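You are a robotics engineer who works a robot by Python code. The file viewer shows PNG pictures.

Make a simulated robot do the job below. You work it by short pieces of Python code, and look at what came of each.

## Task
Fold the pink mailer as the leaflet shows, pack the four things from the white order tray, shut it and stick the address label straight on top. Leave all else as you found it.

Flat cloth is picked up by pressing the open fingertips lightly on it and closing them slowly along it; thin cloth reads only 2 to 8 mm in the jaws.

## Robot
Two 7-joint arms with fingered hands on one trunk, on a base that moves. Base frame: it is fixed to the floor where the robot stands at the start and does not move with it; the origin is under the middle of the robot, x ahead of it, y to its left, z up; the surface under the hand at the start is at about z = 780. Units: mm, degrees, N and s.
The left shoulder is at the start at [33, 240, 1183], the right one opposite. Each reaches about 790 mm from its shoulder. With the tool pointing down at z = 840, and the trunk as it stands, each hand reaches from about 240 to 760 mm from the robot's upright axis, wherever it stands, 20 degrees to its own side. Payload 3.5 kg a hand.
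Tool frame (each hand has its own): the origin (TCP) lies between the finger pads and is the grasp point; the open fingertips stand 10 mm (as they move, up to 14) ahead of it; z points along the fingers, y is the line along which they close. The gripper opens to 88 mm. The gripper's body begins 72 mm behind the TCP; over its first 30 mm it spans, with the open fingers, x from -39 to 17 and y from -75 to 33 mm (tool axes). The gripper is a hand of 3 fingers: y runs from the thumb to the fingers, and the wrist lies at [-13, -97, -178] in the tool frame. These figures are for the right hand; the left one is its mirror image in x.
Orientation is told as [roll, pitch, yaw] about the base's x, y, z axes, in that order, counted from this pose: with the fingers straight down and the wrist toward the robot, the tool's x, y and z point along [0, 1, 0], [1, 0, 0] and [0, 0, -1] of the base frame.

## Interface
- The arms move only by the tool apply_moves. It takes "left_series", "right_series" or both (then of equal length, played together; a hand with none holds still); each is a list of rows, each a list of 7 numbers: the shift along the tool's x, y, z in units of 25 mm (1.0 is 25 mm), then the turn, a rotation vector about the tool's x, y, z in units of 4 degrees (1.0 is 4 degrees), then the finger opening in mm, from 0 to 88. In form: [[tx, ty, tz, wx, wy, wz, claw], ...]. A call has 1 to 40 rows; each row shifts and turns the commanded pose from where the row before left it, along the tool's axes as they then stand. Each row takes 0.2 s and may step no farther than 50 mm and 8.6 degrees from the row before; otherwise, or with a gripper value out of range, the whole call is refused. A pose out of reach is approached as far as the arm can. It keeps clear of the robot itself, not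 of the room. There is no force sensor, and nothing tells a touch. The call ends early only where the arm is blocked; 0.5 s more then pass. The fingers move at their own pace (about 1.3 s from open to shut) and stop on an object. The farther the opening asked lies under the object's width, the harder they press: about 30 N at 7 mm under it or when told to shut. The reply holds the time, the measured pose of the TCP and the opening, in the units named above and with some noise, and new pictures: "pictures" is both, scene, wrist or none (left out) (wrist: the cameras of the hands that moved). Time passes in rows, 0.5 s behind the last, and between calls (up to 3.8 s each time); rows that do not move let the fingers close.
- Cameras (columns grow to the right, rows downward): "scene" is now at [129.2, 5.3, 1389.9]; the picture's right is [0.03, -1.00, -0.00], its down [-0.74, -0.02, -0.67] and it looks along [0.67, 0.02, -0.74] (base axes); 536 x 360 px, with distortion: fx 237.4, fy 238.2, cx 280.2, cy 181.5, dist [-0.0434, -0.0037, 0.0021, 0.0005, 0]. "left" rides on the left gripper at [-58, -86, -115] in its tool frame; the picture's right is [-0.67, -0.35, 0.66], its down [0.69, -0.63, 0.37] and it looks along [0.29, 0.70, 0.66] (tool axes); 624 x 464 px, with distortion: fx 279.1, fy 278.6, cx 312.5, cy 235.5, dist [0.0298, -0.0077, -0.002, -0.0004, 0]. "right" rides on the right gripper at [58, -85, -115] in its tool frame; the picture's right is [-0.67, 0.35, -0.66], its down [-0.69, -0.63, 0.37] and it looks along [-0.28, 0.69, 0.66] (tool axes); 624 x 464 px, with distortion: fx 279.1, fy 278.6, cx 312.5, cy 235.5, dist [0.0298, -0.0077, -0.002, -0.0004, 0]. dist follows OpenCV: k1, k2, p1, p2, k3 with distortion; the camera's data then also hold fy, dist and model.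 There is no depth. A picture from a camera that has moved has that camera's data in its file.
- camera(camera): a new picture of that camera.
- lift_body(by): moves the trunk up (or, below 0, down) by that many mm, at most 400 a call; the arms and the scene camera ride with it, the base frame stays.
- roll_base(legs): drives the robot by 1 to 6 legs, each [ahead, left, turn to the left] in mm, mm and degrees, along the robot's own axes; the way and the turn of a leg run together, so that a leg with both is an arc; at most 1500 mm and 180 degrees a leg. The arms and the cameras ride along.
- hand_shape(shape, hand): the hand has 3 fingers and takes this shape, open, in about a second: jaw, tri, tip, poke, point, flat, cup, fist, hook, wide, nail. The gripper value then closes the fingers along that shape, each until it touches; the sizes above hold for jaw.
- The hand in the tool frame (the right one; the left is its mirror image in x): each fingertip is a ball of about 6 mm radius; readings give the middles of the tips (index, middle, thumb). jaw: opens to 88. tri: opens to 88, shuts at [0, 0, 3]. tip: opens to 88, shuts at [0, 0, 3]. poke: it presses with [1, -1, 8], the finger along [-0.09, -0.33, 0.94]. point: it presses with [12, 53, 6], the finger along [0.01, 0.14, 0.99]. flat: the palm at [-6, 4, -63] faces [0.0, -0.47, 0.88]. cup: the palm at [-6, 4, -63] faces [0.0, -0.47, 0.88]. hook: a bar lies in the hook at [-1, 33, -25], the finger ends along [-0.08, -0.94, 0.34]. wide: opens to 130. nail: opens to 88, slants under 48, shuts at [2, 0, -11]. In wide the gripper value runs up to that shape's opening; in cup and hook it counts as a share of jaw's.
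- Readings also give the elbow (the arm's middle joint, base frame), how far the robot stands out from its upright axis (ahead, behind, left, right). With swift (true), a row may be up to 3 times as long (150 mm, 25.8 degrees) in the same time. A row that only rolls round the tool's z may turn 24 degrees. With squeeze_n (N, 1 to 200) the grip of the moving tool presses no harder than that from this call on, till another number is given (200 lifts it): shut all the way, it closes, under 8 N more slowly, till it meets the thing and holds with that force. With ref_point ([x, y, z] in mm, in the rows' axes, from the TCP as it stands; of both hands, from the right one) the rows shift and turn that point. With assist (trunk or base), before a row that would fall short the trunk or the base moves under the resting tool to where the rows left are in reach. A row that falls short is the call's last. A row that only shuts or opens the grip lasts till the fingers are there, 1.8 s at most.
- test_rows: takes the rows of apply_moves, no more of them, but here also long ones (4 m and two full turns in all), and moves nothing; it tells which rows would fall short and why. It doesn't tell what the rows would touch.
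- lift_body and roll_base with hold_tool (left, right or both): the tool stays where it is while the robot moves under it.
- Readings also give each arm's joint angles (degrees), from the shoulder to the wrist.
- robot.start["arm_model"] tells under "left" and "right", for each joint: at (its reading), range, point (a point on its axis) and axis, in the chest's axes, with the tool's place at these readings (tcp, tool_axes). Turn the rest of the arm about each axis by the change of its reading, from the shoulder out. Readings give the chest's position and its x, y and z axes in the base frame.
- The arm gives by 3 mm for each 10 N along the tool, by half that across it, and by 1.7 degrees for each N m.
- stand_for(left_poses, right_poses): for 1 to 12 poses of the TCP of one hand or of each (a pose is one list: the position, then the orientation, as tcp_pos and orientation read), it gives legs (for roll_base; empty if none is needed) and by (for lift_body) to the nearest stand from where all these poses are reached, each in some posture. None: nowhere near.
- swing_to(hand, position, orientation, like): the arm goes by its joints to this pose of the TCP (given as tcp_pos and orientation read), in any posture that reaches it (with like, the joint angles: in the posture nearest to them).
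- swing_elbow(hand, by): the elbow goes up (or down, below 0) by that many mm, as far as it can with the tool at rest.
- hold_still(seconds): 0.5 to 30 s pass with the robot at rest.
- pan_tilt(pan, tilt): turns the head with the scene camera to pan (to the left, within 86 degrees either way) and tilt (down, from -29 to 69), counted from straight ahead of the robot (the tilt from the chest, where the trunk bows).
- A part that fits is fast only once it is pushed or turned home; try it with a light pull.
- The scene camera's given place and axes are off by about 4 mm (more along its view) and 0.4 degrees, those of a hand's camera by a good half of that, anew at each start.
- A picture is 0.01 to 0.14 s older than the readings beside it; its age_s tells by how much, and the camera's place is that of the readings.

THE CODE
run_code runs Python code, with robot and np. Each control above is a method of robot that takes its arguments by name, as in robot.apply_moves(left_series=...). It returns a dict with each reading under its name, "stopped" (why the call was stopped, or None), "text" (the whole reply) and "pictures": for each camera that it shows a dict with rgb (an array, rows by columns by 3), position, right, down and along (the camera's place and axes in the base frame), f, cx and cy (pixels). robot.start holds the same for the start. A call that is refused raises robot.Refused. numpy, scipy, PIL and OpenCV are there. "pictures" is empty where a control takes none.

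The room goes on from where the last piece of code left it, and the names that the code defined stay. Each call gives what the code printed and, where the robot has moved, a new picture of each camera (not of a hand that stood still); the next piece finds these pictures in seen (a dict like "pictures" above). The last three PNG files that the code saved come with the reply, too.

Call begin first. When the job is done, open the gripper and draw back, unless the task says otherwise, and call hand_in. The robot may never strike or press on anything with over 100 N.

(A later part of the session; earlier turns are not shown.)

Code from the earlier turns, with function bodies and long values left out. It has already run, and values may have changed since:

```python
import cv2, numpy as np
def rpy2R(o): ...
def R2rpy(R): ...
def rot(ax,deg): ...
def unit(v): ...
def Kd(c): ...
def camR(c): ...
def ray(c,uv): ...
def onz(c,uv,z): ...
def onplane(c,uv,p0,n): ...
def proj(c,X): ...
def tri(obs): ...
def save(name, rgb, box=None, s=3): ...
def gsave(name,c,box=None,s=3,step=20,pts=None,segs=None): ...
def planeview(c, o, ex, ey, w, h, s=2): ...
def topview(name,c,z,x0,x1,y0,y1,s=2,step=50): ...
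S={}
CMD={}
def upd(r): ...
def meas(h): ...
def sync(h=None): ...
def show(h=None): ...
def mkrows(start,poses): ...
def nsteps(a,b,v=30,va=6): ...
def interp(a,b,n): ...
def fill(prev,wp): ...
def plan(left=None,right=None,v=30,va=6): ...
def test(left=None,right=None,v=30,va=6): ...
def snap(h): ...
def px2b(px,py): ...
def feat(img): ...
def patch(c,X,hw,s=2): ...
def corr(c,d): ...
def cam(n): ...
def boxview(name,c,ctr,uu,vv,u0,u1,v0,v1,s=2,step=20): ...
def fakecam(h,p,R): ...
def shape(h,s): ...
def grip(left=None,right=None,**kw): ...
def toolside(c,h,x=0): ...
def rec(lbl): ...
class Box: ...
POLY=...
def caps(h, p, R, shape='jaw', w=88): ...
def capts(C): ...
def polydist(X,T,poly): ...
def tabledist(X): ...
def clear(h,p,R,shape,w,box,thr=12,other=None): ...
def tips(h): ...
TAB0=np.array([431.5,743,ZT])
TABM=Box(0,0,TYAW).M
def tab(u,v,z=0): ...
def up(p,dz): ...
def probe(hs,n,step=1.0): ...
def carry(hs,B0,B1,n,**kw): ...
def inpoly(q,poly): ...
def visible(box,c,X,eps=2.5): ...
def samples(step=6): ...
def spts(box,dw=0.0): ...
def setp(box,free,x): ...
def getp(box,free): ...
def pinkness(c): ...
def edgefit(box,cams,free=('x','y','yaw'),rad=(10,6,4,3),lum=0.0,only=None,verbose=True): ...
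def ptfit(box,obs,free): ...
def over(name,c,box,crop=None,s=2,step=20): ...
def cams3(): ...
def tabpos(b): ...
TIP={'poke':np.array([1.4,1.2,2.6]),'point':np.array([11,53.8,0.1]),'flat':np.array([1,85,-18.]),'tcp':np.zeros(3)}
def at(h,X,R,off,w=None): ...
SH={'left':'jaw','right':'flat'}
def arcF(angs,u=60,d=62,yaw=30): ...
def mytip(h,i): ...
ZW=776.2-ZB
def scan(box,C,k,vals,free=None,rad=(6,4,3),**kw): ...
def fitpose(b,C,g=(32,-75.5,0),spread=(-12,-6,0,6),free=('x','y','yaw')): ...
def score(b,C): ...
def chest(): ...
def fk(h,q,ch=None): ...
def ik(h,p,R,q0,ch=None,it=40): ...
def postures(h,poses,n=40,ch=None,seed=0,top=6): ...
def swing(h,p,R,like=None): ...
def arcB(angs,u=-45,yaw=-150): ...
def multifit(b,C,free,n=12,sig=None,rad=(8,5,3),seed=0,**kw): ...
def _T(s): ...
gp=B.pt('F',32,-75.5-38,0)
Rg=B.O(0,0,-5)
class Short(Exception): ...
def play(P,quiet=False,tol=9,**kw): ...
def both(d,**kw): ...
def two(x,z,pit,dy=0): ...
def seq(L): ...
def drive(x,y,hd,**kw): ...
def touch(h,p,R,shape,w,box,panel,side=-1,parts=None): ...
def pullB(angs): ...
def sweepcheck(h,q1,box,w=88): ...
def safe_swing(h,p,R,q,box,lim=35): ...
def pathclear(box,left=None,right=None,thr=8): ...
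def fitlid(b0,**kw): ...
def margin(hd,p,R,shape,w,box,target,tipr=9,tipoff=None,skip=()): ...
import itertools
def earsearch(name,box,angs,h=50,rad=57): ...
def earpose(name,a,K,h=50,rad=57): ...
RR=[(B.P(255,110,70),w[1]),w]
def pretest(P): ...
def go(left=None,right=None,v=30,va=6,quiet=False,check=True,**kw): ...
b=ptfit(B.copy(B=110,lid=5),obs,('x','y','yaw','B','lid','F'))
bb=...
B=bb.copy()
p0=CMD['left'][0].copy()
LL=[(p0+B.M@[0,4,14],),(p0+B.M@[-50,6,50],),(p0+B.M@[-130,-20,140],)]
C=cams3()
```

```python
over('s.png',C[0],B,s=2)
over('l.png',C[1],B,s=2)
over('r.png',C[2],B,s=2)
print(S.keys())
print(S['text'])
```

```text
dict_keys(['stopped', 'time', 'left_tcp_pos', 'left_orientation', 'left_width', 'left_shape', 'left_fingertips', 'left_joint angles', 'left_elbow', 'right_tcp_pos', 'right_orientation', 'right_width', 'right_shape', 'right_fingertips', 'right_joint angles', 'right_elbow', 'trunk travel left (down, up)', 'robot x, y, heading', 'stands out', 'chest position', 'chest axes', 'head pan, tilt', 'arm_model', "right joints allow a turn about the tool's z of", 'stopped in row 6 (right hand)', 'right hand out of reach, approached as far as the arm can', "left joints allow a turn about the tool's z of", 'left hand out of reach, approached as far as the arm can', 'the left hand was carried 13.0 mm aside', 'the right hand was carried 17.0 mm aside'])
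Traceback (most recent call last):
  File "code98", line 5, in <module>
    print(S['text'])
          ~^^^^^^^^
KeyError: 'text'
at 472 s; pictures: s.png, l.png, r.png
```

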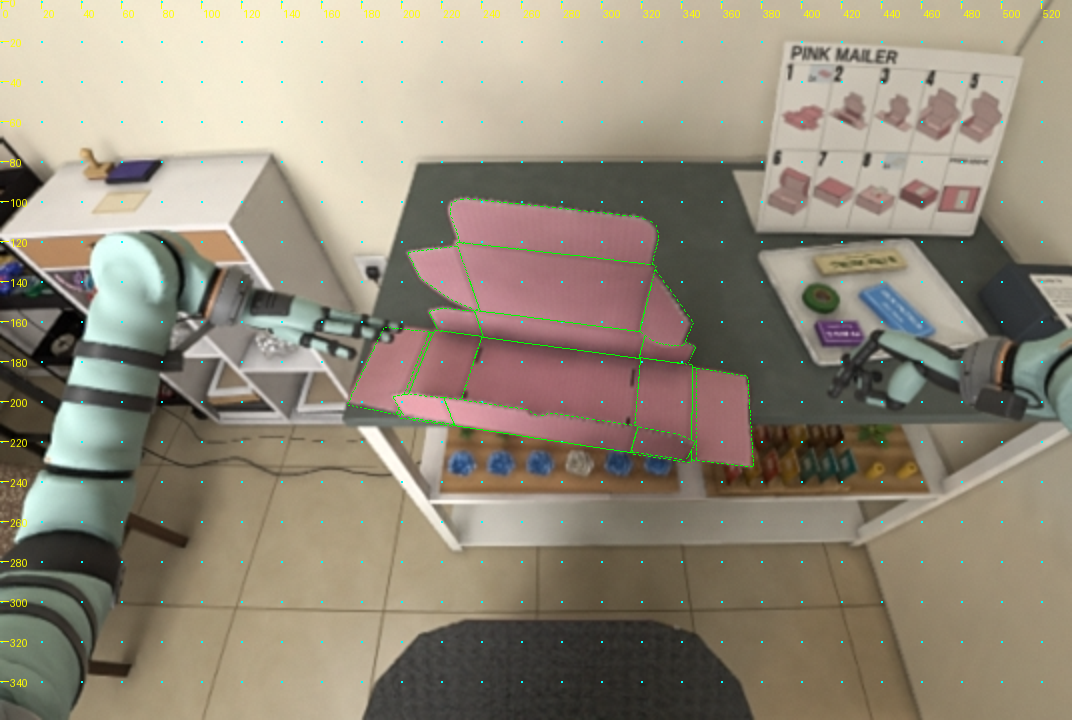

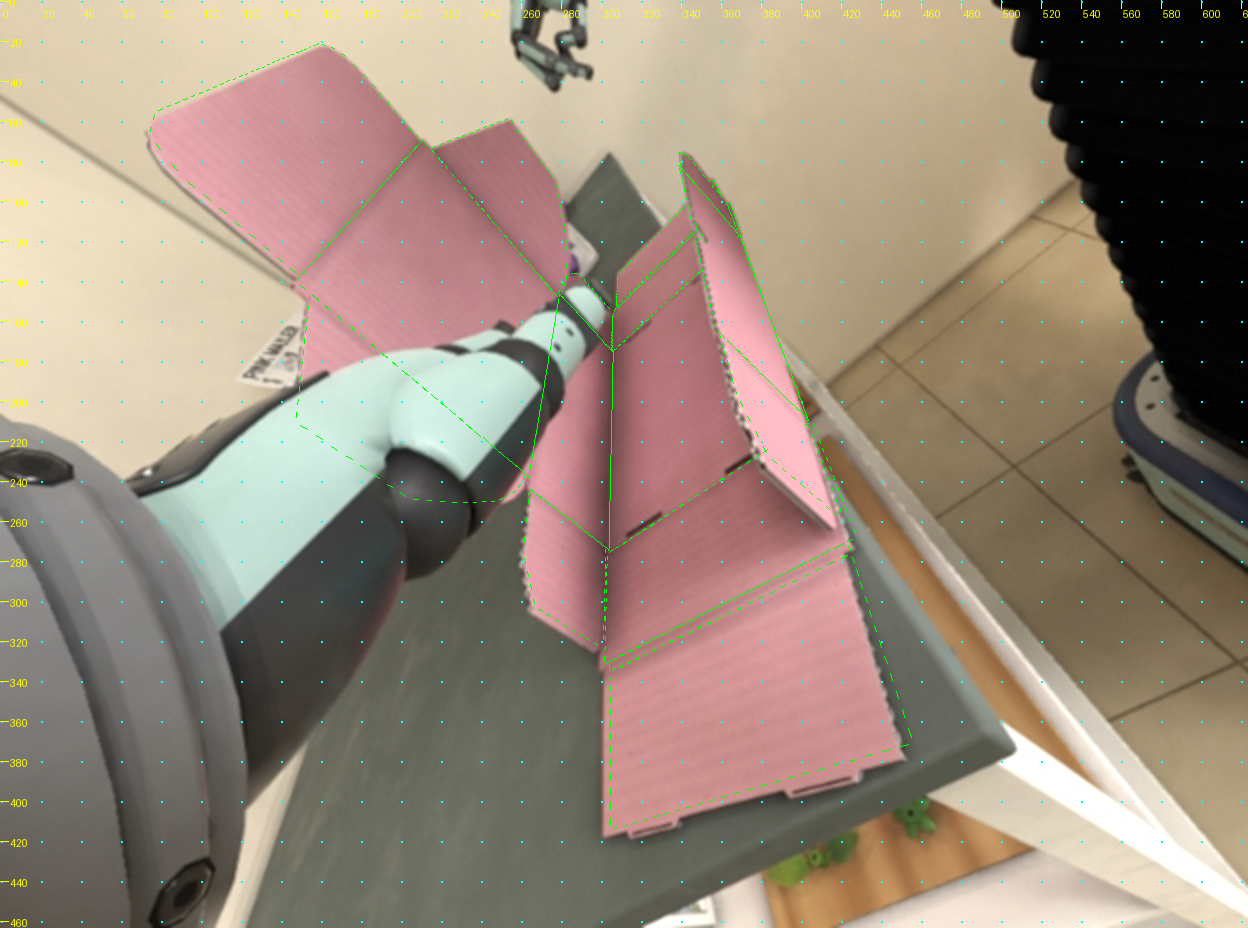

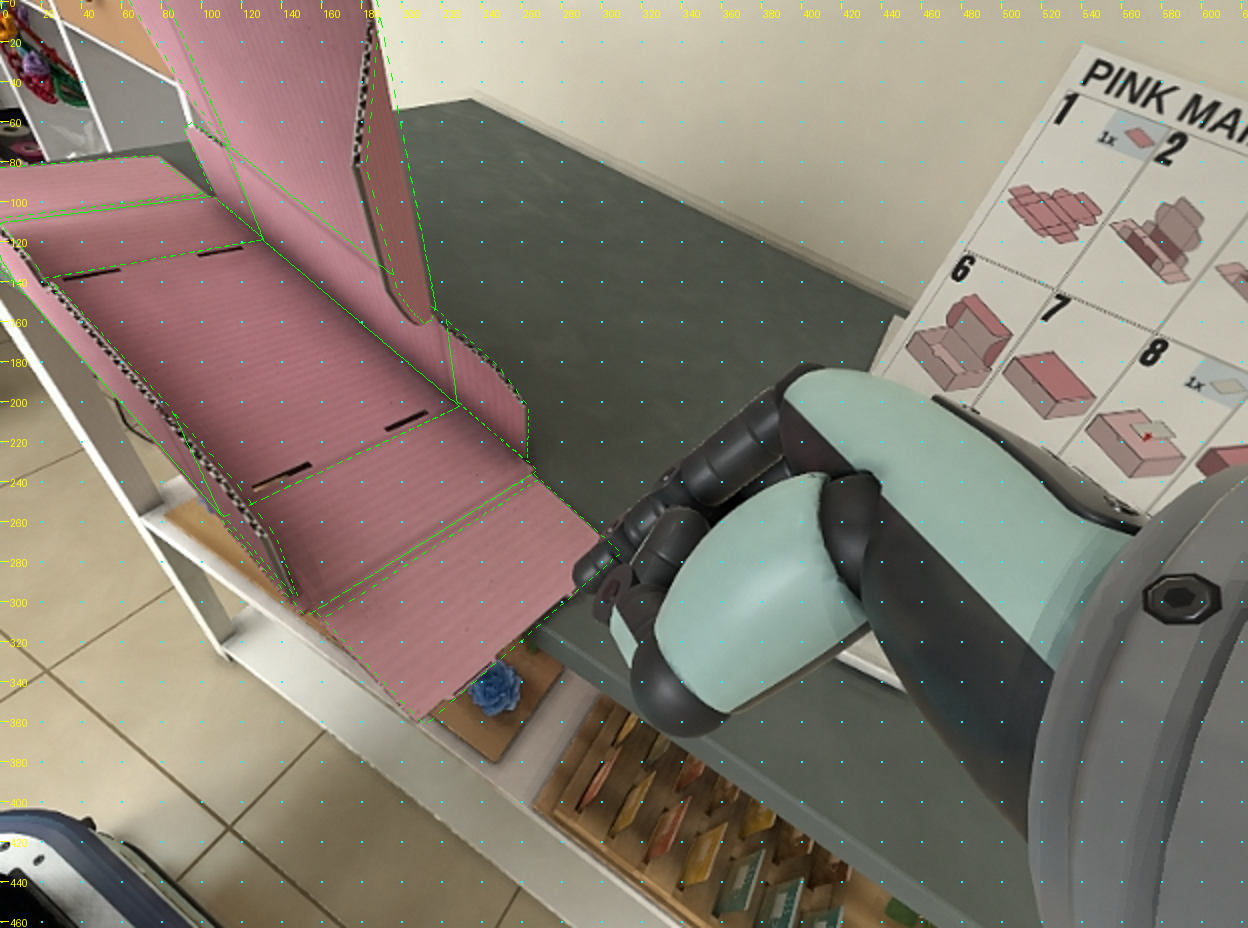

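```python
for c in caps('left',np.zeros(3),np.eye(3),'wide',88): print(c)
for c in caps('right',np.zeros(3),np.eye(3),'poke',0): print(c)
for u,v,ya in [(-20,10,-90),(-20,0,-75),(-20,5,-60),(-30,5,-65),(-20,10,-50),(-30,-5,-80)]:
    p=B.P(u,v,ZW-6.5); R=B.O(0,0,ya)
    t=[p+R@np.array([0,s*72,0]) for s in (-1,1)]
    print(u,v,ya,clear('left',p,R,'wide',88,B,thr=25),[np.round(np.linalg.solve(TABM,x-TAB0)[:2]) for x in t])
```

```text
(array([  13.,  -97., -178.]), array([  10.,  -70., -146.]), 47, 'wrist')
(array([  10.,  -62., -140.]), array([   8.,  -56., -133.]), 40, 'flange')
(array([ -58.,  -92., -120.]), array([ -62., -100., -128.]), 21, 'cam')
(array([ -20.,  -70., -130.]), array([ -50.,  -85., -122.]), 12, 'cam')
(array([  -6.,  -35., -105.]), array([ -6.,  22., -65.]), 12, 'palm')
(array([  10.,  -35., -105.]), array([ 10.,  22., -65.]), 12, 'palm')
(array([ -5.,  25., -62.]), array([ -5.,  47., -30.]), 7.5, 'index')
(array([ -5.,  47., -30.]), array([ -5.,  50., -10.]), 7, 'index')
(array([ -5.,  50., -10.]), array([-5., 50.,  2.]), 6, 'index')
(array([  0., -24., -76.]), array([  0., -37., -40.]), 13, 'thumb')
(array([  0., -37., -40.]), array([  0., -49., -14.]), 8, 'thumb')
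(array([  0., -49., -14.]), array([  0., -50.,   1.]), 6.5, 'thumb')
(array([  9.,  25., -62.]), array([  9.,  47., -30.]), 7.5, 'mid')
(array([  9.,  47., -30.]), array([  9.,  50., -10.]), 7, 'mid')
(array([  9.,  50., -10.]), array([ 9., 50.,  2.]), 6, 'mid')
(array([ -13.,  -97., -178.]), array([ -10.,  -70., -146.]), 47, 'wrist')
(array([ -10.,  -62., -140.]), array([  -8.,  -56., -133.]), 40, 'flange')
(array([  58.,  -92., -120.]), array([  62., -100., -128.]), 21, 'cam')
(array([  20.,  -70., -130.]), array([  50.,  -85., -122.]), 12, 'cam')
(array([   6.,  -35., -105.]), array([  6.,  22., -65.]), 12, 'palm')
(array([ -10.,  -35., -105.]), array([-10.,  22., -65.]), 12, 'palm')
(array([  6.,  25., -62.]), array([  4.,  18., -24.]), 7.5, 'index')
(array([  4.,  18., -24.]), array([ 2.,  6., -8.]), 7, 'index')
(array([ 2.,  6., -8.]), array([1. , 1. , 2.5]), 6, 'index')
(array([ -9.,  25., -62.]), array([ -9.,  23., -25.]), 7.5, 'mid')
(array([ -9.,  23., -25.]), array([ -8.,   0., -26.]), 7, 'mid')
(array([ -8.,   0., -26.]), array([ -8.,  -4., -41.]), 6, 'mid')
(array([  2., -24., -76.]), array([  4., -38., -42.]), 13, 'thumb')
(array([  4., -38., -42.]), array([  5., -18., -20.]), 8, 'thumb')
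(array([  5., -18., -20.]), array([  5.,  -2., -35.]), 6.5, 'thumb')
-20 10 -90 {'base': ('thumb', -6.8), 'F': ('cam', 21.3), 'lid': ('wrist', -21.5), 'tuck': ('wrist', 8.9), 'eFL': ('cam', 23.2), 'dL': ('wrist', -22.6), 'table': ('index', -7.0)} [array([197.,  68.]), array([339.,  44.])]
-20 0 -75 {'base': ('thumb', -6.8), 'F': ('cam', 11.5), 'lid': ('wrist', 12.8), 'eFL': ('cam', 20.9), 'dL': ('wrist', 12.4), 'table': ('index', -7.0)} [array([194.,  39.]), array([338.,  53.])]
-20 5 -60 {'base': ('thumb', -6.8), 'F': ('cam', 14.7), 'table': ('index', -7.0)} [array([200.,  26.]), array([334.,  76.])]
-30 5 -65 {'base': ('thumb', -6.8), 'F': ('cam', 12.9), 'lid': ('wrist', 21.0), 'eFL': ('cam', 25.0), 'dL': ('wrist', 21.9), 'table': ('index', -7.0)} [array([188.,  33.]), array([327.,  71.])]
-20 10 -50 {'base': ('thumb', -6.8), 'F': ('cam', 15.7), 'B': ('mid', 17.3), 'table': ('index', -7.0)} [array([206.,  19.]), array([330.,  92.])]
-30 -5 -80 {'base': ('thumb', -6.8), 'F': ('cam', 11.3), 'lid': ('wrist', 11.0), 'eFL': ('cam', 14.1), 'dL': ('wrist', 9.0), 'table': ('index', -7.0)} [array([183.,  42.]), array([327.,  43.])]
at 472 s; pictures: none, as the robot has not moved
```

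```python
if 'caps0' not in globals(): caps0=caps
def caps(h,p,R,shape='jaw',w=88):
    if shape!='wide' or w<=88: return caps0(h,p,R,'jaw' if shape=='wide' else shape,min(w,88))
    out=[]; t=(w-88)/42.
    for a,b,r,n in caps0(h,np.zeros(3),np.eye(3),'jaw',88):
        if n in('index','mid'):
            o=np.array([0,25,-62.]); Q=rot([1,0,0],-22*t); a=o+Q@(a-o); b=o+Q@(b-o)
        elif n=='thumb':
            o=np.array([0,-24,-76.]); Q=rot([1,0,0],17.5*t); a=o+Q@(a-o); b=o+Q@(b-o)
        out.append((p+R@a,p+R@b,r,n))
    return out
print([ (np.round(c[1]),c[3]) for c in caps('left',np.zeros(3),np.eye(3),'wide',130)][6:])
def pathclear(box,left=None,right=None,thr=8):
    P=plan(left,right,12,4); worst={}
    for h in P:
        o='left' if h=='right' else 'right'
        for i,ps in enumerate(P[h]):
            op=P[o][i] if o in P else CMD[o]
            for k,v in clear(h,ps[0],ps[1],SH[h],ps[2],box,thr=thr,other=(o,op[0],op[1],SH[o],op[2])).items():
                if (h,k) not in worst or v[-1]<worst[(h,k)][0][-1]: worst[(h,k)]=(v,'%d/%d'%(i+1,len(P[h])))
    print('clear:',worst); return worst
def tuv(X): return np.round(np.linalg.solve(TABM,np.array(X)-TAB0),1)
for u,v,ya in [(-20,5,-70),(-25,8,-65),(-15,8,-68)]:
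    p=B.P(u,v,ZW-6.5); R=B.O(0,0,ya)
    t=[p+R@np.array([0,s*72,0]) for s in (-1,1)]
    print(u,v,ya,clear('left',p,R,'wide',130,B,thr=25),[tuv(x)[:2] for x in t])
R=B.O(0,0,-68); W=[(B.P(-190,-60,170),R,130),(B.P(-20,-15,130),R,130),(B.P(-20,4,60),R,130),(B.P(-20,6,ZW+8),R,130)]
sh=SH['left']; SH['left']='wide'; w0=CMD['left'][2]; CMD['left'][2]=130
pathclear(B,left=W,thr=20); SH['left']=sh; CMD['left'][2]=w0
print(test(left=[(a,b,0) for a,b,c in W]))
```

```text
[(array([ -5.,  57., -41.]), 'index'), (array([ -5.,  68., -23.]), 'index'), (array([ -5.,  72., -12.]), 'index'), (array([  0., -47., -46.]), 'thumb'), (array([  0., -66., -24.]), 'thumb'), (array([  0., -72., -10.]), 'thumb'), (array([  9.,  57., -41.]), 'mid'), (array([  9.,  68., -23.]), 'mid'), (array([  9.,  72., -12.]), 'mid')]
-20 5 -70 {'base': ('index', -6.8), 'F': ('cam', 11.6), 'lid': ('wrist', 15.1), 'dL': ('wrist', 15.6), 'table': ('thumb', -6.5)} [array([196.2,  37.7]), array([337.8,  63.7])]
-25 8 -65 {'base': ('index', -6.8), 'F': ('cam', 12.1), 'B': ('mid', 21.1), 'lid': ('wrist', 18.1), 'SL': ('thumb', 23.0), 'dL': ('wrist', 19.5), 'table': ('thumb', -6.5)} [array([193.2,  35.3]), array([332. ,  73.6])]
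-15 8 -68 {'base': ('index', -6.8), 'F': ('cam', 11.5), 'B': ('mid', 24.1), 'lid': ('wrist', 14.5), 'dL': ('wrist', 16.0), 'table': ('thumb', -6.5)} [array([202.1,  37.3]), array([342.7,  68.3])]
clear: {('left', 'tuck'): (('wrist', 5.9), '31/36'), ('left', 'lid'): (('wrist', 5.8), '31/36'), ('left', 'dL'): (('wrist', 9.1), '31/36'), ('left', 'B'): (('mid', 19.0), '31/36'), ('left', 'base'): (('thumb', 5.6), '36/36'), ('left', 'table'): (('thumb', 7.6), '36/36')}
every row is in reach
left fingertips at the last pose, as now bent (base frame): [[515.0, 400.0, 806.0], [535.0, 400.0, 798.0], [483.0, 425.0, 825.0]]
{'stopped': None, 'text': 'every row is in reach\nleft fingertips at the last pose, as now bent (base frame): [[515.0, 400.0, 806.0], [535.0, 400.0, 798.0], [483.0, 425.0, 825.0]]', 'every row is in reach': '', 'left fingertips at the last pose, as now bent (base frame)': [[515.0, 400.0, 806.0], [535.0, 400.0, 798.0], [483.0, 425.0, 825.0]], 'pictures': {}}
at 472 s; pictures: scene
```

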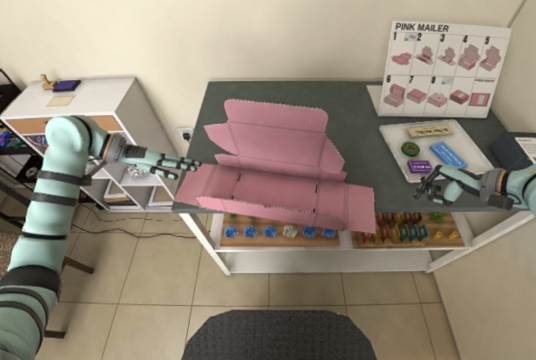

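```python
import time
for s_ in ('flat','point'):
    print(s_,[(np.round(c[0]).tolist(),np.round(c[1]).tolist(),c[2],c[3]) for c in caps('right',np.zeros(3),np.eye(3),s_,0)][6:])
def marg2(hd,p,R,shape,w,box,target,tipX,T=None,names=None):
    X,r,N=capts(caps(hd,np.array(p),R,shape,w)); T=T or box.T(); m=99; who=None
    far=np.linalg.norm(X-tipX,axis=1); bonus=np.clip(30-far,0,30)*0.4
    for n in (names or POLY):
        d=polydist(X,T[n],POLY[n])-r-0.9
        if n==target or n in('base','SR','SL'): d=d+bonus
        i=d.argmin()
        if d[i]<m: m,who=d[i],(n,N[i])
    d=tabledist(X)-r+bonus
    if d.min()<m: m,who=d.min(),('table',N[d.argmin()])
    return m,who
def earsearch2(name,box,angs,shape_,tipoff,grid,h=11,rad=60,pref=(30,0,20),cap=10):
    g=1 if name[2]=='R' else -1; hd='right' if g>0 else 'left'; k=1 if name[1]=='B' else -1
    G=np.array(grid,float); cost=[]; who=[]
    s='R' if g>0 else 'L'; names=['base','F','B','lid','d'+s,'eF'+s,'eB'+s,'S'+s,'I'+s]
    for a in angs:
        b=box.copy(**{name:a}); T=b.T(); X=b.pt(name,g*(118+rad),k*(75.5+h),-7.2); c=[]; w_=[]
        for ro,pi,ya in grid:
            R=box.O(ro*g,pi,ya*g); m,wh=marg2(hd,at(hd,X,R,tipoff)[0],R,shape_,0,b,name,X,T,names)
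            c.append(-min(m,cap)+0.02*np.linalg.norm(np.array([ro,pi,ya])-pref)); w_.append((round(m,1),wh))
        cost.append(np.array(c)); who.append(w_)
    D=np.linalg.norm(G[:,None]-G,axis=-1); D=0.002*D**2; acc=cost[0]; bp=[]
    for c in cost[1:]:
        t=acc[:,None]+D; bp.append(t.argmin(0)); acc=t.min(0)+c
    i=acc.argmin(); idx=[i]
    for b_ in bp[::-1]: i=b_[i]; idx.append(i)
    idx=idx[::-1]
    for j,(a,i) in enumerate(zip(angs,idx)): print(name,a,grid[i],who[j][i])
    return np.array(angs,float),G[idx]
t0=time.time()
Bn=B.copy(B=87,lid=0,dR=0,eBR=0)
grid=list(itertools.product((20,35,50,60),(-30,-15,0,15),(-15,0,15,30,45)))
KB=earsearch2('eBR',Bn,[0,25,50,75,100,120,140],'poke',TIP['poke'],grid)
KF=earsearch2('eFR',Bn.copy(eBR=92),[0,25,50,75,100,120,140],'poke',TIP['poke'],grid)
print(time.time()-t0)
```

```text
flat [([7.0, 25.0, -62.0], [8.0, 55.0, -42.0], 7.5, 'index'), ([8.0, 55.0, -42.0], [9.0, 71.0, -30.0], 7, 'index'), ([9.0, 71.0, -30.0], [10.0, 81.0, -21.0], 6, 'index'), ([-9.0, 25.0, -62.0], [-9.0, 58.0, -39.0], 7.5, 'mid'), ([-9.0, 58.0, -39.0], [-8.0, 78.0, -26.0], 7, 'mid'), ([-8.0, 78.0, -26.0], [-8.0, 90.0, -16.0], 6, 'mid'), ([8.0, -20.0, -80.0], [24.0, 8.0, -58.0], 13, 'thumb'), ([24.0, 8.0, -58.0], [31.0, 33.0, -46.0], 8, 'thumb'), ([31.0, 33.0, -46.0], [34.0, 47.0, -39.0], 6.5, 'thumb')]
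point [([7.0, 25.0, -62.0], [9.0, 46.0, -29.0], 7.5, 'index'), ([9.0, 46.0, -29.0], [10.0, 52.0, -10.0], 7, 'index'), ([10.0, 52.0, -10.0], [11.0, 54.0, 0.0], 6, 'index'), ([-9.0, 25.0, -62.0], [-9.0, 23.0, -25.0], 7.5, 'mid'), ([-9.0, 23.0, -25.0], [-8.0, 0.0, -26.0], 7, 'mid'), ([-8.0, 0.0, -26.0], [-8.0, -4.0, -41.0], 6, 'mid'), ([3.0, -24.0, -76.0], [10.0, -15.0, -42.0], 13, 'thumb'), ([10.0, -15.0, -42.0], [14.0, 8.0, -19.0], 8, 'thumb'), ([14.0, 8.0, -19.0], [15.0, 26.0, -22.0], 6.5, 'thumb')]
eBR 0 (60, -15, 45) (np.float64(8.6), ('table', 'wrist'))
eBR 25 (50, -15, 45) (np.float64(11.7), ('eBR', 'thumb'))
eBR 50 (50, 0, 30) (np.float64(12.4), ('eBR', 'thumb'))
eBR 75 (50, 0, 15) (np.float64(12.5), ('eBR', 'index'))
eBR 100 (50, 0, 0) (np.float64(12.5), ('eBR', 'index'))
eBR 120 (50, 15, -15) (np.float64(9.3), ('SR', 'mid'))
eBR 140 (50, 15, -15) (np.float64(2.6), ('eBR', 'index'))
eFR 0 (60, -30, -15) (np.float64(4.1), ('eFR', 'index'))
eFR 25 (50, -30, -15) (np.float64(8.3), ('eFR', 'index'))
eFR 50 (35, -30, -15) (np.float64(9.4), ('eFR', 'index'))
eFR 75 (35, -30, 0) (np.float64(10.5), ('SR', 'thumb'))
eFR 100 (35, -30, 15) (np.float64(10.5), ('SR', 'thumb'))
eFR 120 (20, -30, 30) (np.float64(2.7), ('eFR', 'thumb'))
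eFR 140 (20, -15, 45) (np.float64(0.6), ('eFR', 'thumb'))
5.354418992996216
at 472 s; pictures: none, as the robot has not moved
```

```python
def Rflat(box,az,inc,tw,g=1):
    # finger azimuth (0 = box back, +90 = toward box centre for that hand), inclination from vertical, twist about the finger
    f=np.array([0,0.81,0.586]); return box.O(0,54-inc,az*g)@rot(f,tw*g)
R=Rflat(B.copy(),90,40,0); print(np.round(R@[0,0.81,0.586],2), R2rpy(R))
def earsearch3(name,box,angs,shape_,tipoff,grid,Rf,h=11,rad=60,pref=(90,45,0),cap=10,wts=(1,1,1)):
    g=1 if name[2]=='R' else -1; hd='right' if g>0 else 'left'; k=1 if name[1]=='B' else -1
    G=np.array(grid,float); cost=[]; who=[]
    s='R' if g>0 else 'L'; names=['base','F','B','lid','d'+s,'eF'+s,'eB'+s,'S'+s,'I'+s]
    for a in angs:
        b=box.copy(**{name:a}); T=b.T(); X=b.pt(name,g*(118+rad),k*(75.5+h),-7.2); c=[]; w_=[]
        for o in grid:
            R=Rf(box,*o,g); m,wh=marg2(hd,at(hd,X,R,tipoff)[0],R,shape_,0,b,name,X,T,names)
            c.append(-min(m,cap)+0.02*np.linalg.norm((np.array(o)-pref)*wts)); w_.append((round(float(m),1),wh))
        cost.append(np.array(c)); who.append(w_)
    D=np.linalg.norm(G[:,None]-G,axis=-1); D=0.002*D**2; acc=cost[0]; bp=[]
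    for c in cost[1:]:
        t=acc[:,None]+D; bp.append(t.argmin(0)); acc=t.min(0)+c
    i=acc.argmin(); idx=[i]
    for b_ in bp[::-1]: i=b_[i]; idx.append(i)
    idx=idx[::-1]
    for j,(a,i) in enumerate(zip(angs,idx)): print(name,a,grid[i],who[j][i])
    return np.array(angs,float),G[idx]
```

```text
[ 0.1  0.6 -0.8] [ 0.  14.  84.4]
at 472 s; pictures: none, as the robot has not moved
```

```python
t0=time.time()
grid=list(itertools.product((45,60,75,90,105,120),(25,40,55,65),(-60,-30,0,30,60)))
KB=earsearch3('eBR',Bn,[0,25,50,75,100,120,140],'flat',TIP['flat'],grid,Rflat,pref=(70,45,0),wts=(1,1,0.5))
KF=earsearch3('eFR',Bn.copy(eBR=92),[0,25,50,75,100,120,140],'flat',TIP['flat'],grid,Rflat,pref=(70,45,0),wts=(1,1,0.5))
print(time.time()-t0)
```

```text
eBR 0 (120, 40, -30) (5.4, ('eBR', 'index'))
eBR 25 (120, 40, -30) (7.4, ('IR', 'index'))
eBR 50 (105, 40, -30) (10.1, ('SR', 'index'))
eBR 75 (90, 40, -30) (10.3, ('eBR', 'mid'))
eBR 100 (75, 40, -30) (10.5, ('eBR', 'mid'))
eBR 120 (75, 40, -30) (10.9, ('base', 'index'))
eBR 140 (75, 40, -30) (10.3, ('base', 'index'))
eFR 0 (60, 40, -30) (10.1, ('eFR', 'mid'))
eFR 25 (60, 25, -30) (9.9, ('eFR', 'mid'))
eFR 50 (75, 25, -30) (10.8, ('eFR', 'mid'))
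eFR 75 (75, 25, -30) (10.7, ('eFR', 'mid'))
eFR 100 (90, 25, -30) (10.3, ('eFR', 'mid'))
eFR 120 (105, 25, -30) (10.1, ('eFR', 'mid'))
eFR 140 (120, 25, -30) (9.8, ('eFR', 'mid'))
6.003823518753052
at 472 s; pictures: none, as the robot has not moved
```

```python
def earpose2(name,a,K,box,h=11,rad=60,d=0):
    g=1 if name[2]=='R' else -1; hd='right' if g>0 else 'left'; k=1 if name[1]=='B' else -1
    o=[np.interp(a,K[0],K[1][:,i]) for i in range(3)]; R=Rflat(box,*o,g)
    X=box.copy(**{name:a}).pt(name,g*(118+rad),k*(75.5+h),-7.2-d)
    return at(hd,X,R,'flat',0)
PB=[earpose2('eBR',a,KB,Bn) for a in (0,50,100,140)]; PF=[earpose2('eFR',a,KF,Bn) for a in (0,50,100,140)]
for p in PB+PF: print(np.round(p[0]),np.round(R2rpy(p[1])))
r=postures('right',[(p[0],p[1]) for p in PB]); print(r if r is None else '')
r=postures('right',[(p[0],p[1]) for p in PF])
print(robot.start['arm_model']['right'])
```

```text
[617. 207. 801.] [-20.  17. 132.]
[551. 215. 803.] [-20.  17. 117.]
[491. 255. 804.] [-20.  17.  87.]
[510. 292. 803.] [-20.  17.  87.]
[363. 207. 801.] [-20.  17.  72.]
[438. 218. 823.] [-14.  31.  89.]
[484. 265. 823.] [-14.  31. 104.]
[511. 323. 823.] [-14.  31. 134.]
margin 35 [  51   26   -8   57   95 -117  -89] -> [  29   19  -15  103   70 -110  -25] elbow [325 106 978] [230 114 893]
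margin 35 [  55   38  -33   57  110 -100  -92] -> [ 41  42 -41 104  76 -85 -16] elbow [ 334   67 1013] [280  29 973]
margin 32 [  68   48  -70   58  132  -77 -103] -> [ 75  57 -89 105  76 -49  -6] elbow [ 353   46 1078] [ 346   18 1118]
margin 28 [ 67  48 -68  58 -94  78  34] -> [  61   55  -70  104 -136   61  137] elbow [ 352   46 1075] [ 324    8 1067]
margin 4 [  54    8   29   57   67 -136  -94] -> [  30  -19   18  103   44 -128  -54] elbow [328 187 965] [196 290 891]
margin 3 [  66   -4   64   58   30 -135 -113] -> [  29  -15   14  103   48 -127  -49] elbow [343 249 997] [196 271 885]

margin 9 [   1   30  -12  135   66 -111   -9] -> [  41   22  -26   97   89 -128  -48] elbow [ 83  36 884] [284 122 929]
margin 8 [ 11  56 -30 136  63 -89   5] -> [  51   36  -44   98   93 -107  -49] elbow [142 -54 968] [318  74 986]
margin 7 [ 43  76 -70 137  52 -66  25] -> [ 72  48 -76  98  98 -77 -51] elbow [ 230  -79 1090] [ 361   55 1089]
margin 6 [  0 -14  10 135 136 134  41] -> [ 36   4  -9  97 141 148   9] elbow [ 61 246 856] [249 197 897]
margin 6 [   1  -17   12  135   54 -135  -42] -> [  35   -9    3   97   70 -155  -60] elbow [ 64 263 860] [230 258 896]
margin 1 [  34   73  -59  137 -163   70  162] -> [  72   48  -75   98 -125   77   85] elbow [ 212  -81 1066] [ 360   55 1088]
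{'at': [58.71, -12.12, 11.1, 106.52, 48.08, -157.94, 67.14], 'range': [[-66.0, 170.0], [-23.0, 147.0], [-147.0, 147.0], [2.0, 144.0], [-164.0, 164.0], [-164.0, 164.0], [-172.0, 172.0]], 'point': [[37.9, -175.0, 0.8], [54.9, -239.5, 9.8], [122.3, -209.3, -42.2], [296.6, -136.6, -140.2], [354.3, -129.2, -64.0], [422.8, -134.3, 117.9], [460.3, -134.3, 77.6]], 'axis': [[-0.0003, -0.9558, 0.2939], [-0.518, -0.2513, -0.8177], [0.7461, 0.3348, -0.5755], [0.3108, -0.9396, -0.1436], [0.3524, -0.0264, 0.9355], [0.9248, -0.3368, 0.1768], [0.6813, 0.0015, -0.732]], 'slides': [False, False, False, False, False, False, False], 'tcp': [537.6, -121.3, -48.9], 'tool_axes': [[0.0, 1.0, 0.0021], [0.9946, -0.0003, 0.1036], [0.1036, 0.0021, -0.9946]]}
at 472 s; pictures: none, as the robot has not moved
```

```python
drive(11.2-40*np.cos(np.radians(4)),417.9-40*np.sin(np.radians(4)),4.0)
shape('left','wide'); SH['left']='wide'; CMD['left'][2]=130
shape('right','jaw'); SH['right']='jaw'; CMD['right'][2]=88
sync(); print(CMD['left'][2],CMD['right'][2])
C=cams3(); B=multifit(B,C,('x','y','yaw','B'),n=3,sig={'x':2,'y':2,'yaw':0.5,'B':1},rad=(6,4,3))
R=B.O(0,0,-66); W=[(B.P(-190,-70,170),R,130),(B.P(-20,-25,140),R,130),(B.P(-20,-15,90),R,130),(B.P(-20,2,40),R,130),(B.P(-20,5,ZW+10),R,130)]
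pathclear(B,left=W,thr=20)
over('s.png',C[0],B,s=2)
```

```text
None [-25.3, 411.0, 4.0]
130 88
560.7 {'x': 493.5, 'y': 464.1, 'yaw': -6.0, 'B': 97.9}
560.4 {'x': 493.5, 'y': 464.1, 'yaw': -6.0, 'B': 97.9}
560.3 {'x': 493.5, 'y': 464.1, 'yaw': -5.9, 'B': 97.9}
clear: {('left', 'lid'): (('wrist', 14.0), '33/36'), ('left', 'tuck'): (('wrist', 15.6), '33/36'), ('left', 'dL'): (('wrist', 15.9), '33/36'), ('left', 'base'): (('thumb', 7.6), '36/36'), ('left', 'table'): (('thumb', 9.6), '36/36')}
at 476 s; pictures: scene, right, left, s.png
```

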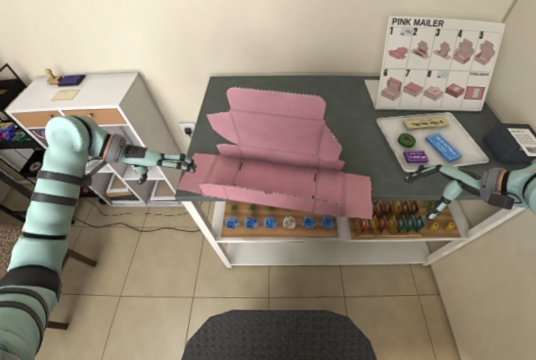

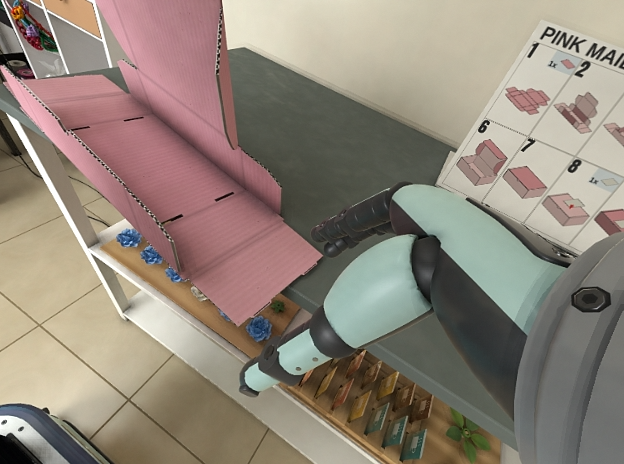

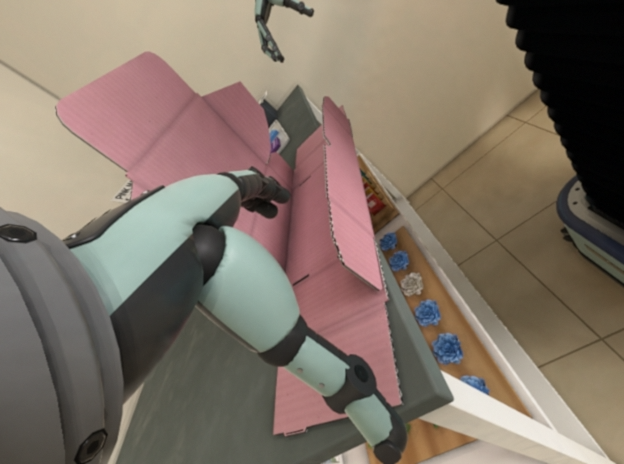

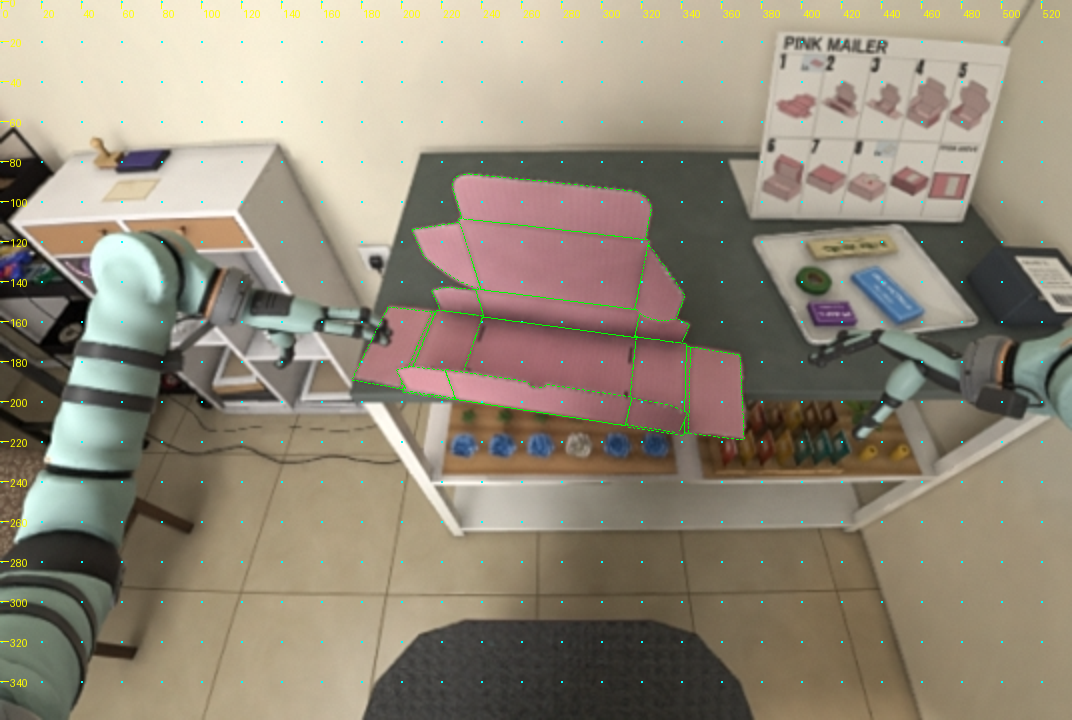

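```python
go(left=W,v=25)
go(left=[(B.P(-20,5,ZW+1),)],v=5)
print(tips('left'))
go(left=[(B.P(-20,5,ZW-6.5),)],v=3)
print(tips('left'), S['left_fingertips'])
```

```text
left p [500.6 481.7 786.2] rpy [  0.    0.2 -71.7] w 129.9 err [ 0.  -1.7  0. ] dang 0.3 q [ 45  13 -23  74  79 -89 -19] elb [222 698 933]
left p [500.5 480.8 777.1] rpy [  0.    0.2 -71.8] w 129.9 err [-0.1 -2.6 -0.1] dang 0.3 q [ 45  13 -23  73  79 -88 -20] elb [221 698 930]
[[517.7 412.3 789.2]
 [531.7 415.7 788.3]
 [478.4 548.3 789.9]]
left p [499.3 481.6 775.8] rpy [  0.   -0.8 -71.7] w 130.2 err [-1.3 -1.8  6.1] dang 0.8 q [ 44  13 -23  72  79 -87 -22] elb [217 699 932]
[[516.9 412.7 789.3]
 [530.4 415.7 789.9]
 [477.  549.6 789.1]] [[-4.9, 71.1, -12.5], [8.8, 72.5, -13.1], [0.2, -71.4, -14.3]]
at 483 s; pictures: scene, left
```

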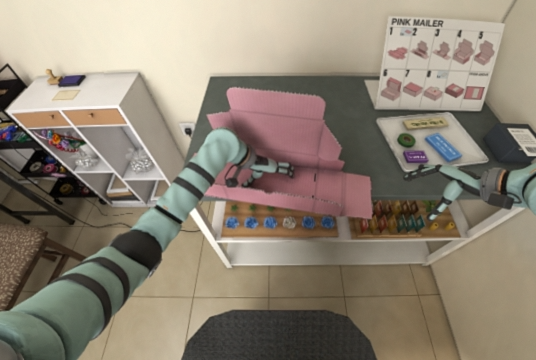

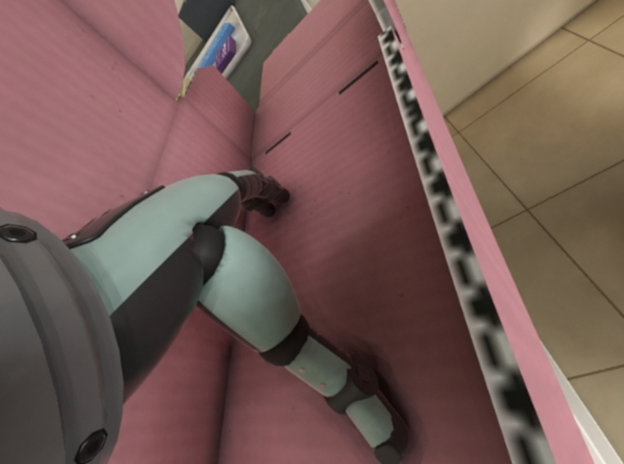

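```python
def pushlid(a,u=72,h=125,w=30,ya=20):
    b=B.copy(B=a); R=B.O(10,-38,ya); X=b.pt('lid',u,75.5+h,7)
    p=touch('right',X-R@np.array([-2,w/2+6,2.5]),R,'jaw',w,b,'lid',side=1); return (p,R,w)
P0=pushlid(98); R=P0[1]
W0=[(B.P(250,-70,170),R,30),(B.P(120,-50,150),R,30),(P0[0]-B.M@np.array([0,25,0]),R,30)]
pathclear(B,right=W0,thr=25)
for a in (98,80,60,45):
    P=pushlid(a); print(a,np.round(B.inv(P[0])),clear('right',P[0],P[1],'jaw',30,B.copy(B=a),thr=25,other=('left',*CMD['left'][:2],'wide',130)))
test(right=W0+[pushlid(a) for a in (98,80,60,45)]);
```

```text
clear: {}
98 [ 77.  26. 111.] {'lid': ('mid', 0.1), 'dR': ('palm', 15.0)}
80 [ 77.  67. 114.] {'lid': ('mid', 0.1), 'dR': ('mid', 20.8)}
60 [ 77. 109. 104.] {'B': ('thumb', 22.4), 'lid': ('mid', 0.1), 'dR': ('mid', 24.5)}
45 [ 77. 137.  86.] {'B': ('thumb', 12.1), 'lid': ('mid', 0.1)}
right hand would fall short: row 8 (row 8: joint 4 at its end (1 is at the shoulder); short by 6.0 mm and 3.0 degrees; another posture of the arm reaches the last pose; with assist the robot looks for a place from which the rows are in reach)
right fingertips at the last pose, as now bent (base frame): [[658.0, 388.0, 897.0], [664.0, 375.0, 896.0], [583.0, 364.0, 837.0]]
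at 483 s; pictures: scene
```

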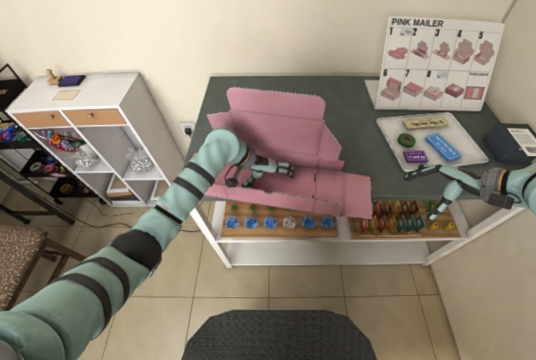

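```python
W0=[(B.P(260,-10,140),B.O(15,-25,45),30),(B.P(150,-40,125),B.O(10,-32,40),30),(B.P(85,-15,115),B.O(10,-36,28),30),(P0[0]-B.M@np.array([0,18,0]),R,30)]
pathclear(B,right=W0,thr=25)
r=test(right=W0+[pushlid(a) for a in (98,80,60,45)])
```

```text
clear: {('right', 'dR'): (('mid', 9.1), '19/29'), ('right', 'lid'): (('mid', 18.1), '29/29')}
every row is in reach
right fingertips at the last pose, as now bent (base frame): [[659.0, 387.0, 897.0], [664.0, 375.0, 896.0], [583.0, 363.0, 837.0]]
at 483 s; pictures: scene
```

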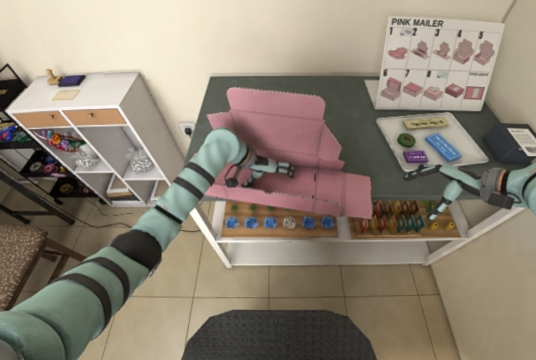

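```python
W0[1]=(B.P(150,-50,122),B.O(10,-32,42),30)
go(right=W0,v=25)
go(right=[pushlid(a) for a in (98,90,80,70,62,55)],v=12)
c1=cam('scene'); b1=multifit(B.copy(B=57),[c1],('B','lid'),n=4,sig={'B':3,'lid':3}); over('a.png',c1,b1,crop=(160,40,400,240),s=4)
go(right=[pushlid(a) for a in (62,70,80,90,98)]+[W0[-1]],v=12)
C=cams3(); b2=multifit(B.copy(B=88),C,('x','y','yaw','B','lid','dR'),n=4,sig={'x':1,'y':1,'yaw':0.5,'B':3,'lid':2,'dR':2}); over('b.png',C[0],b2,crop=(160,40,400,240),s=4)
```

```text
right p [492.  387.8 892.6] rpy [ 10.2 -37.9  13.8] w 30.2 err [-1.6  1.   0.4] dang 0.2 q [ 15   9 -22 117   8 -53  39] elb [112 153 857]
right p [603.  375.  881.9] rpy [ 10.1 -37.9  13.8] w 30.7 err [-0.7 -0.3  1.5] dang 0.2 q [ 32  16 -21  93  12 -41  41] elb [202 137 895]
181.8 {'B': 60.7, 'lid': -6.6}
181.8 {'B': 60.8, 'lid': -6.6}
181.8 {'B': 60.7, 'lid': -6.6}
right p [492.3 388.2 894.3] rpy [ 10.2 -37.9  13.7] w 30.2 err [-1.3  1.4  2.1] dang 0.3 q [ 16  12 -24 117   7 -54  43] elb [115 141 861]
341.3 {'x': 493.9, 'y': 462.1, 'yaw': -6.2, 'B': 68.1, 'lid': 1.4, 'dR': 42.5}
264.1 {'x': 494.5, 'y': 466.8, 'yaw': -6.2, 'B': 87.7, 'lid': 5.8, 'dR': 3.3}
262.8 {'x': 494.5, 'y': 466.8, 'yaw': -6.2, 'B': 92.1, 'lid': -4.5, 'dR': -1.9}
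at 492 s; pictures: scene, right, a.png, b.png
```

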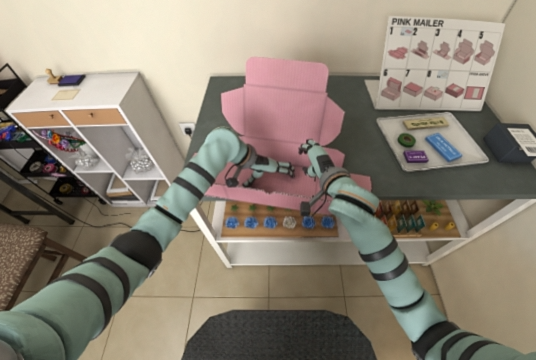

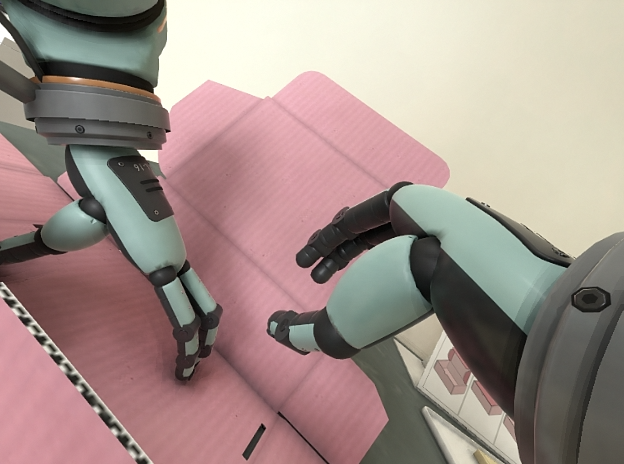

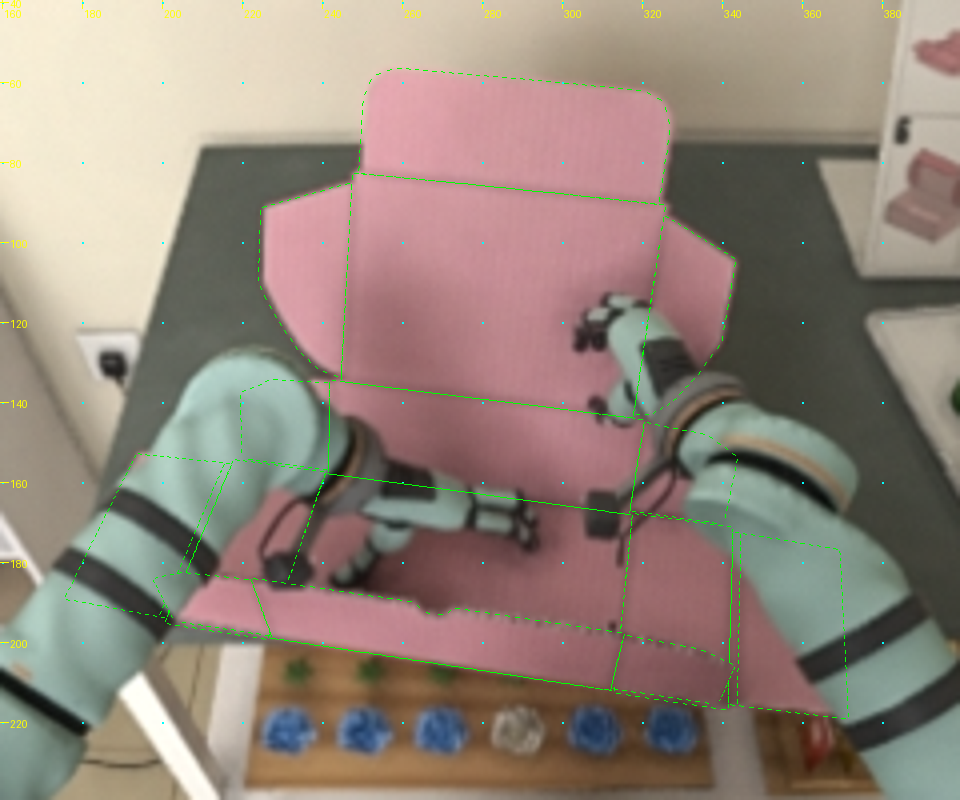

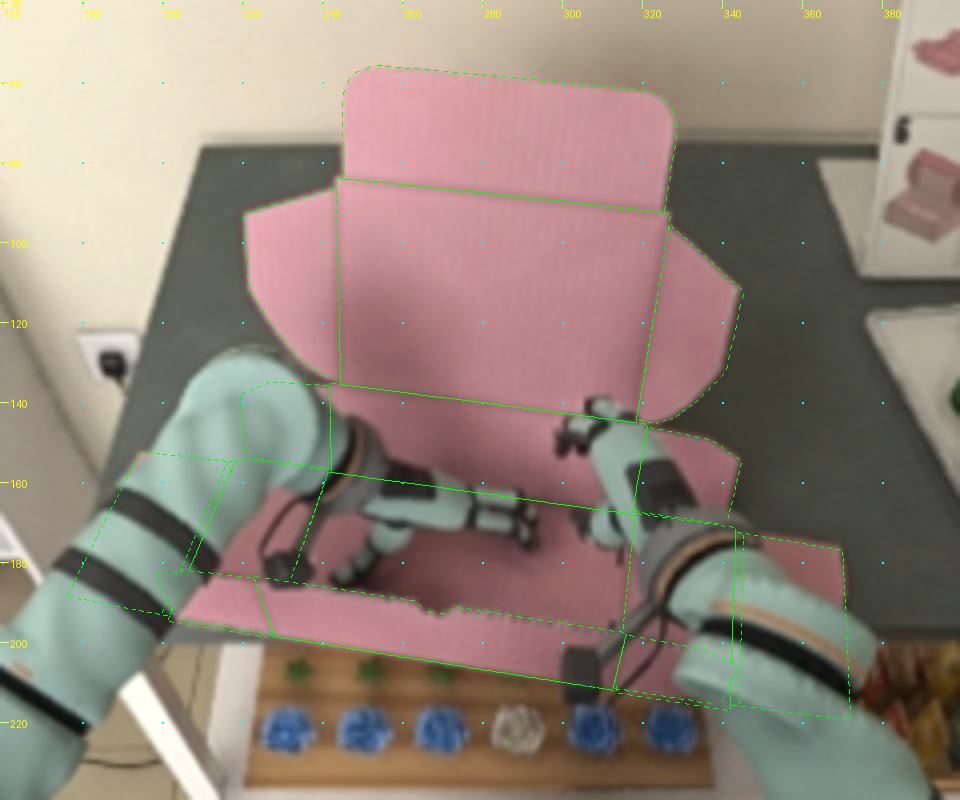

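```python
B=b2; B.a['lid']=0.5
def twopt(hd,F,T,zdes,finger=0):
    # jaw pose with index (or middle) tip at F, thumb tip at T, z nearest zdes
    s=1 if hd=='right' else -1; d=np.array(F)-T; L=np.linalg.norm(d); fx=(5 if finger==0 else -9 if finger==1 else -2)*s
    ly=np.sqrt(L*L-fx*fx); w=ly-11.5
    e=d/L; z=unit(np.array(zdes)-e*(e@zdes)); x=np.cross(e,z)
    R=np.column_stack([x,e,z])@rot([0,0,1],np.degrees(np.arctan2(fx,ly)))
    p=np.array(T)-R@np.array([0,-w/2-6.2,1.5]); return (p,R,float(w))
def wrench(a,d,gap=0,lift=0,zd=None):
    b=B.copy(B=a,dR=d); F=b.pt('dR',109.5+12,75.5+197,-7.2-gap); T=b.pt('dR',109.5+55,75.5+180,7.6+gap)
    dn=unit(b.pt('lid',0,150,0)-b.pt('lid',0,250,0)); z=unit(dn*0.45+np.array([0,0,-0.55])) if zd is None else zd
    p,R,w=twopt('right',F,T,z); return (p-R[:,2]*lift,R,w)
seq=[(68,42,9,45),(68,42,9,0),(68,42,2,0),(80,42,0,0),(90,42,0,0),(90,20,0,0),(90,0,0,0),(90,-15,0,0),(100,0,0,0)]
for s_ in seq:
    P=wrench(*s_); print(s_,np.round(P[0]),np.round(R2rpy(P[1])),round(P[2]),clear('right',P[0],P[1],'jaw',P[2],B.copy(B=s_[0],dR=s_[1]),thr=15,other=('left',*CMD['left'][:2],'wide',130)))
postures('right',[wrench(*s_)[:2] for s_ in seq]);
```

```text
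(68, 42, 9, 45) [ 606.  311. 1011.] [ 1.  4. -1.] 45 {}
(68, 42, 9, 0) [603. 313. 967.] [ 1.  4. -1.] 45 {'lid': ('index', 12.7), 'dR': ('thumb', 8.9)}
(68, 42, 2, 0) [604. 313. 966.] [ 4.  0. 11.] 38 {'lid': ('index', 5.3), 'tuck': ('index', 9.0), 'dR': ('thumb', 1.9)}
(80, 42, 0, 0) [565. 317. 973.] [  3. -12.  15.] 37 {'lid': ('index', 4.3), 'tuck': ('index', 8.6), 'dR': ('thumb', -0.1)}
(90, 42, 0, 0) [532. 321. 971.] [  2. -21.  17.] 37 {'lid': ('index', 4.6), 'tuck': ('index', 9.8), 'dR': ('thumb', -0.0)}
(90, 20, 0, 0) [543. 313. 972.] [  2. -21.  39.] 37 {'lid': ('index', 4.6), 'tuck': ('index', 9.5), 'dR': ('thumb', -0.0)}
(90, 0, 0, 0) [554. 311. 972.] [  2. -21.  59.] 37 {'lid': ('index', 4.7), 'tuck': ('index', 8.8), 'dR': ('thumb', 0.0)}
(90, -15, 0, 0) [563. 311. 972.] [  2. -20.  74.] 37 {'lid': ('index', 4.7), 'tuck': ('index', 8.1), 'dR': ('thumb', 0.0)}
(100, 0, 0, 0) [522. 314. 969.] [ -2. -24.  62.] 37 {'lid': ('index', 5.3), 'tuck': ('index', 10.6), 'dR': ('thumb', 0.1)}
margin 26 [  64    9    0   82   51 -131   68] -> [ 38  34  -8 104  92 -80  -3] elbow [ 318  209 1011] [233  49 950]
margin 26 [  71   34  -33   83   77 -115   84] -> [ 53  63 -44 105 100 -40  -8] elbow [ 338  109 1077] [ 252  -36 1079]
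margin 25 [ 120   47 -119   83  105  -53   83] -> [  97   72 -105  106   -4    7   91] elbow [ 324  117 1303] [ 278  -17 1225]
margin 15 [  67   -7   21   82   26 -127   48] -> [  40    5   16  104   87 -115   -4] elbow [ 300  281 1012] [230 181 910]
margin 4 [ 97  51 -81  84  93 -80  87] -> [ 109   68 -123  105   57   13   33] elbow [ 338   75 1213] [ 286    6 1262]
margin 1 [ 66  -6  19  82 117 128 139] -> [ 49 -13  37 105 158 138  70] elbow [ 302  275 1010] [236 275 935]
at 492 s; pictures: none, as the robot has not moved
```

```python
P=wrench(68,42,10,45)
W=[(B.P(100,10,170),B.O(8,-30,20),45),(B.P(125,70,235),B.O(3,-10,10),45),P]
pathclear(B,right=W,thr=20)
go(right=W,v=25)
C=cams3(); B=multifit(B,C,('B','lid','dR'),n=3,sig={'B':1,'lid':1,'dR':2},rad=(6,4,3))
over('r.png',C[2],B,s=2)
```

```text
clear: {('right', 'tuck'): (('index', 17.6), '19/19')}
right p [ 605.6  311.4 1012.6] rpy [ 1.3  4.4 -2.7] w 45.2 err [-0.9 -0.2  1.2] dang 0.3 q [  64   12   -4   83   57 -133   74] elb [ 322  195 1015]
269.7 {'B': 66.8, 'lid': 2.2, 'dR': 44.6}
269.6 {'B': 66.8, 'lid': 2.1, 'dR': 43.9}
269.6 {'B': 66.9, 'lid': 2.0, 'dR': 44.1}
at 496 s; pictures: scene, right, r.png
```

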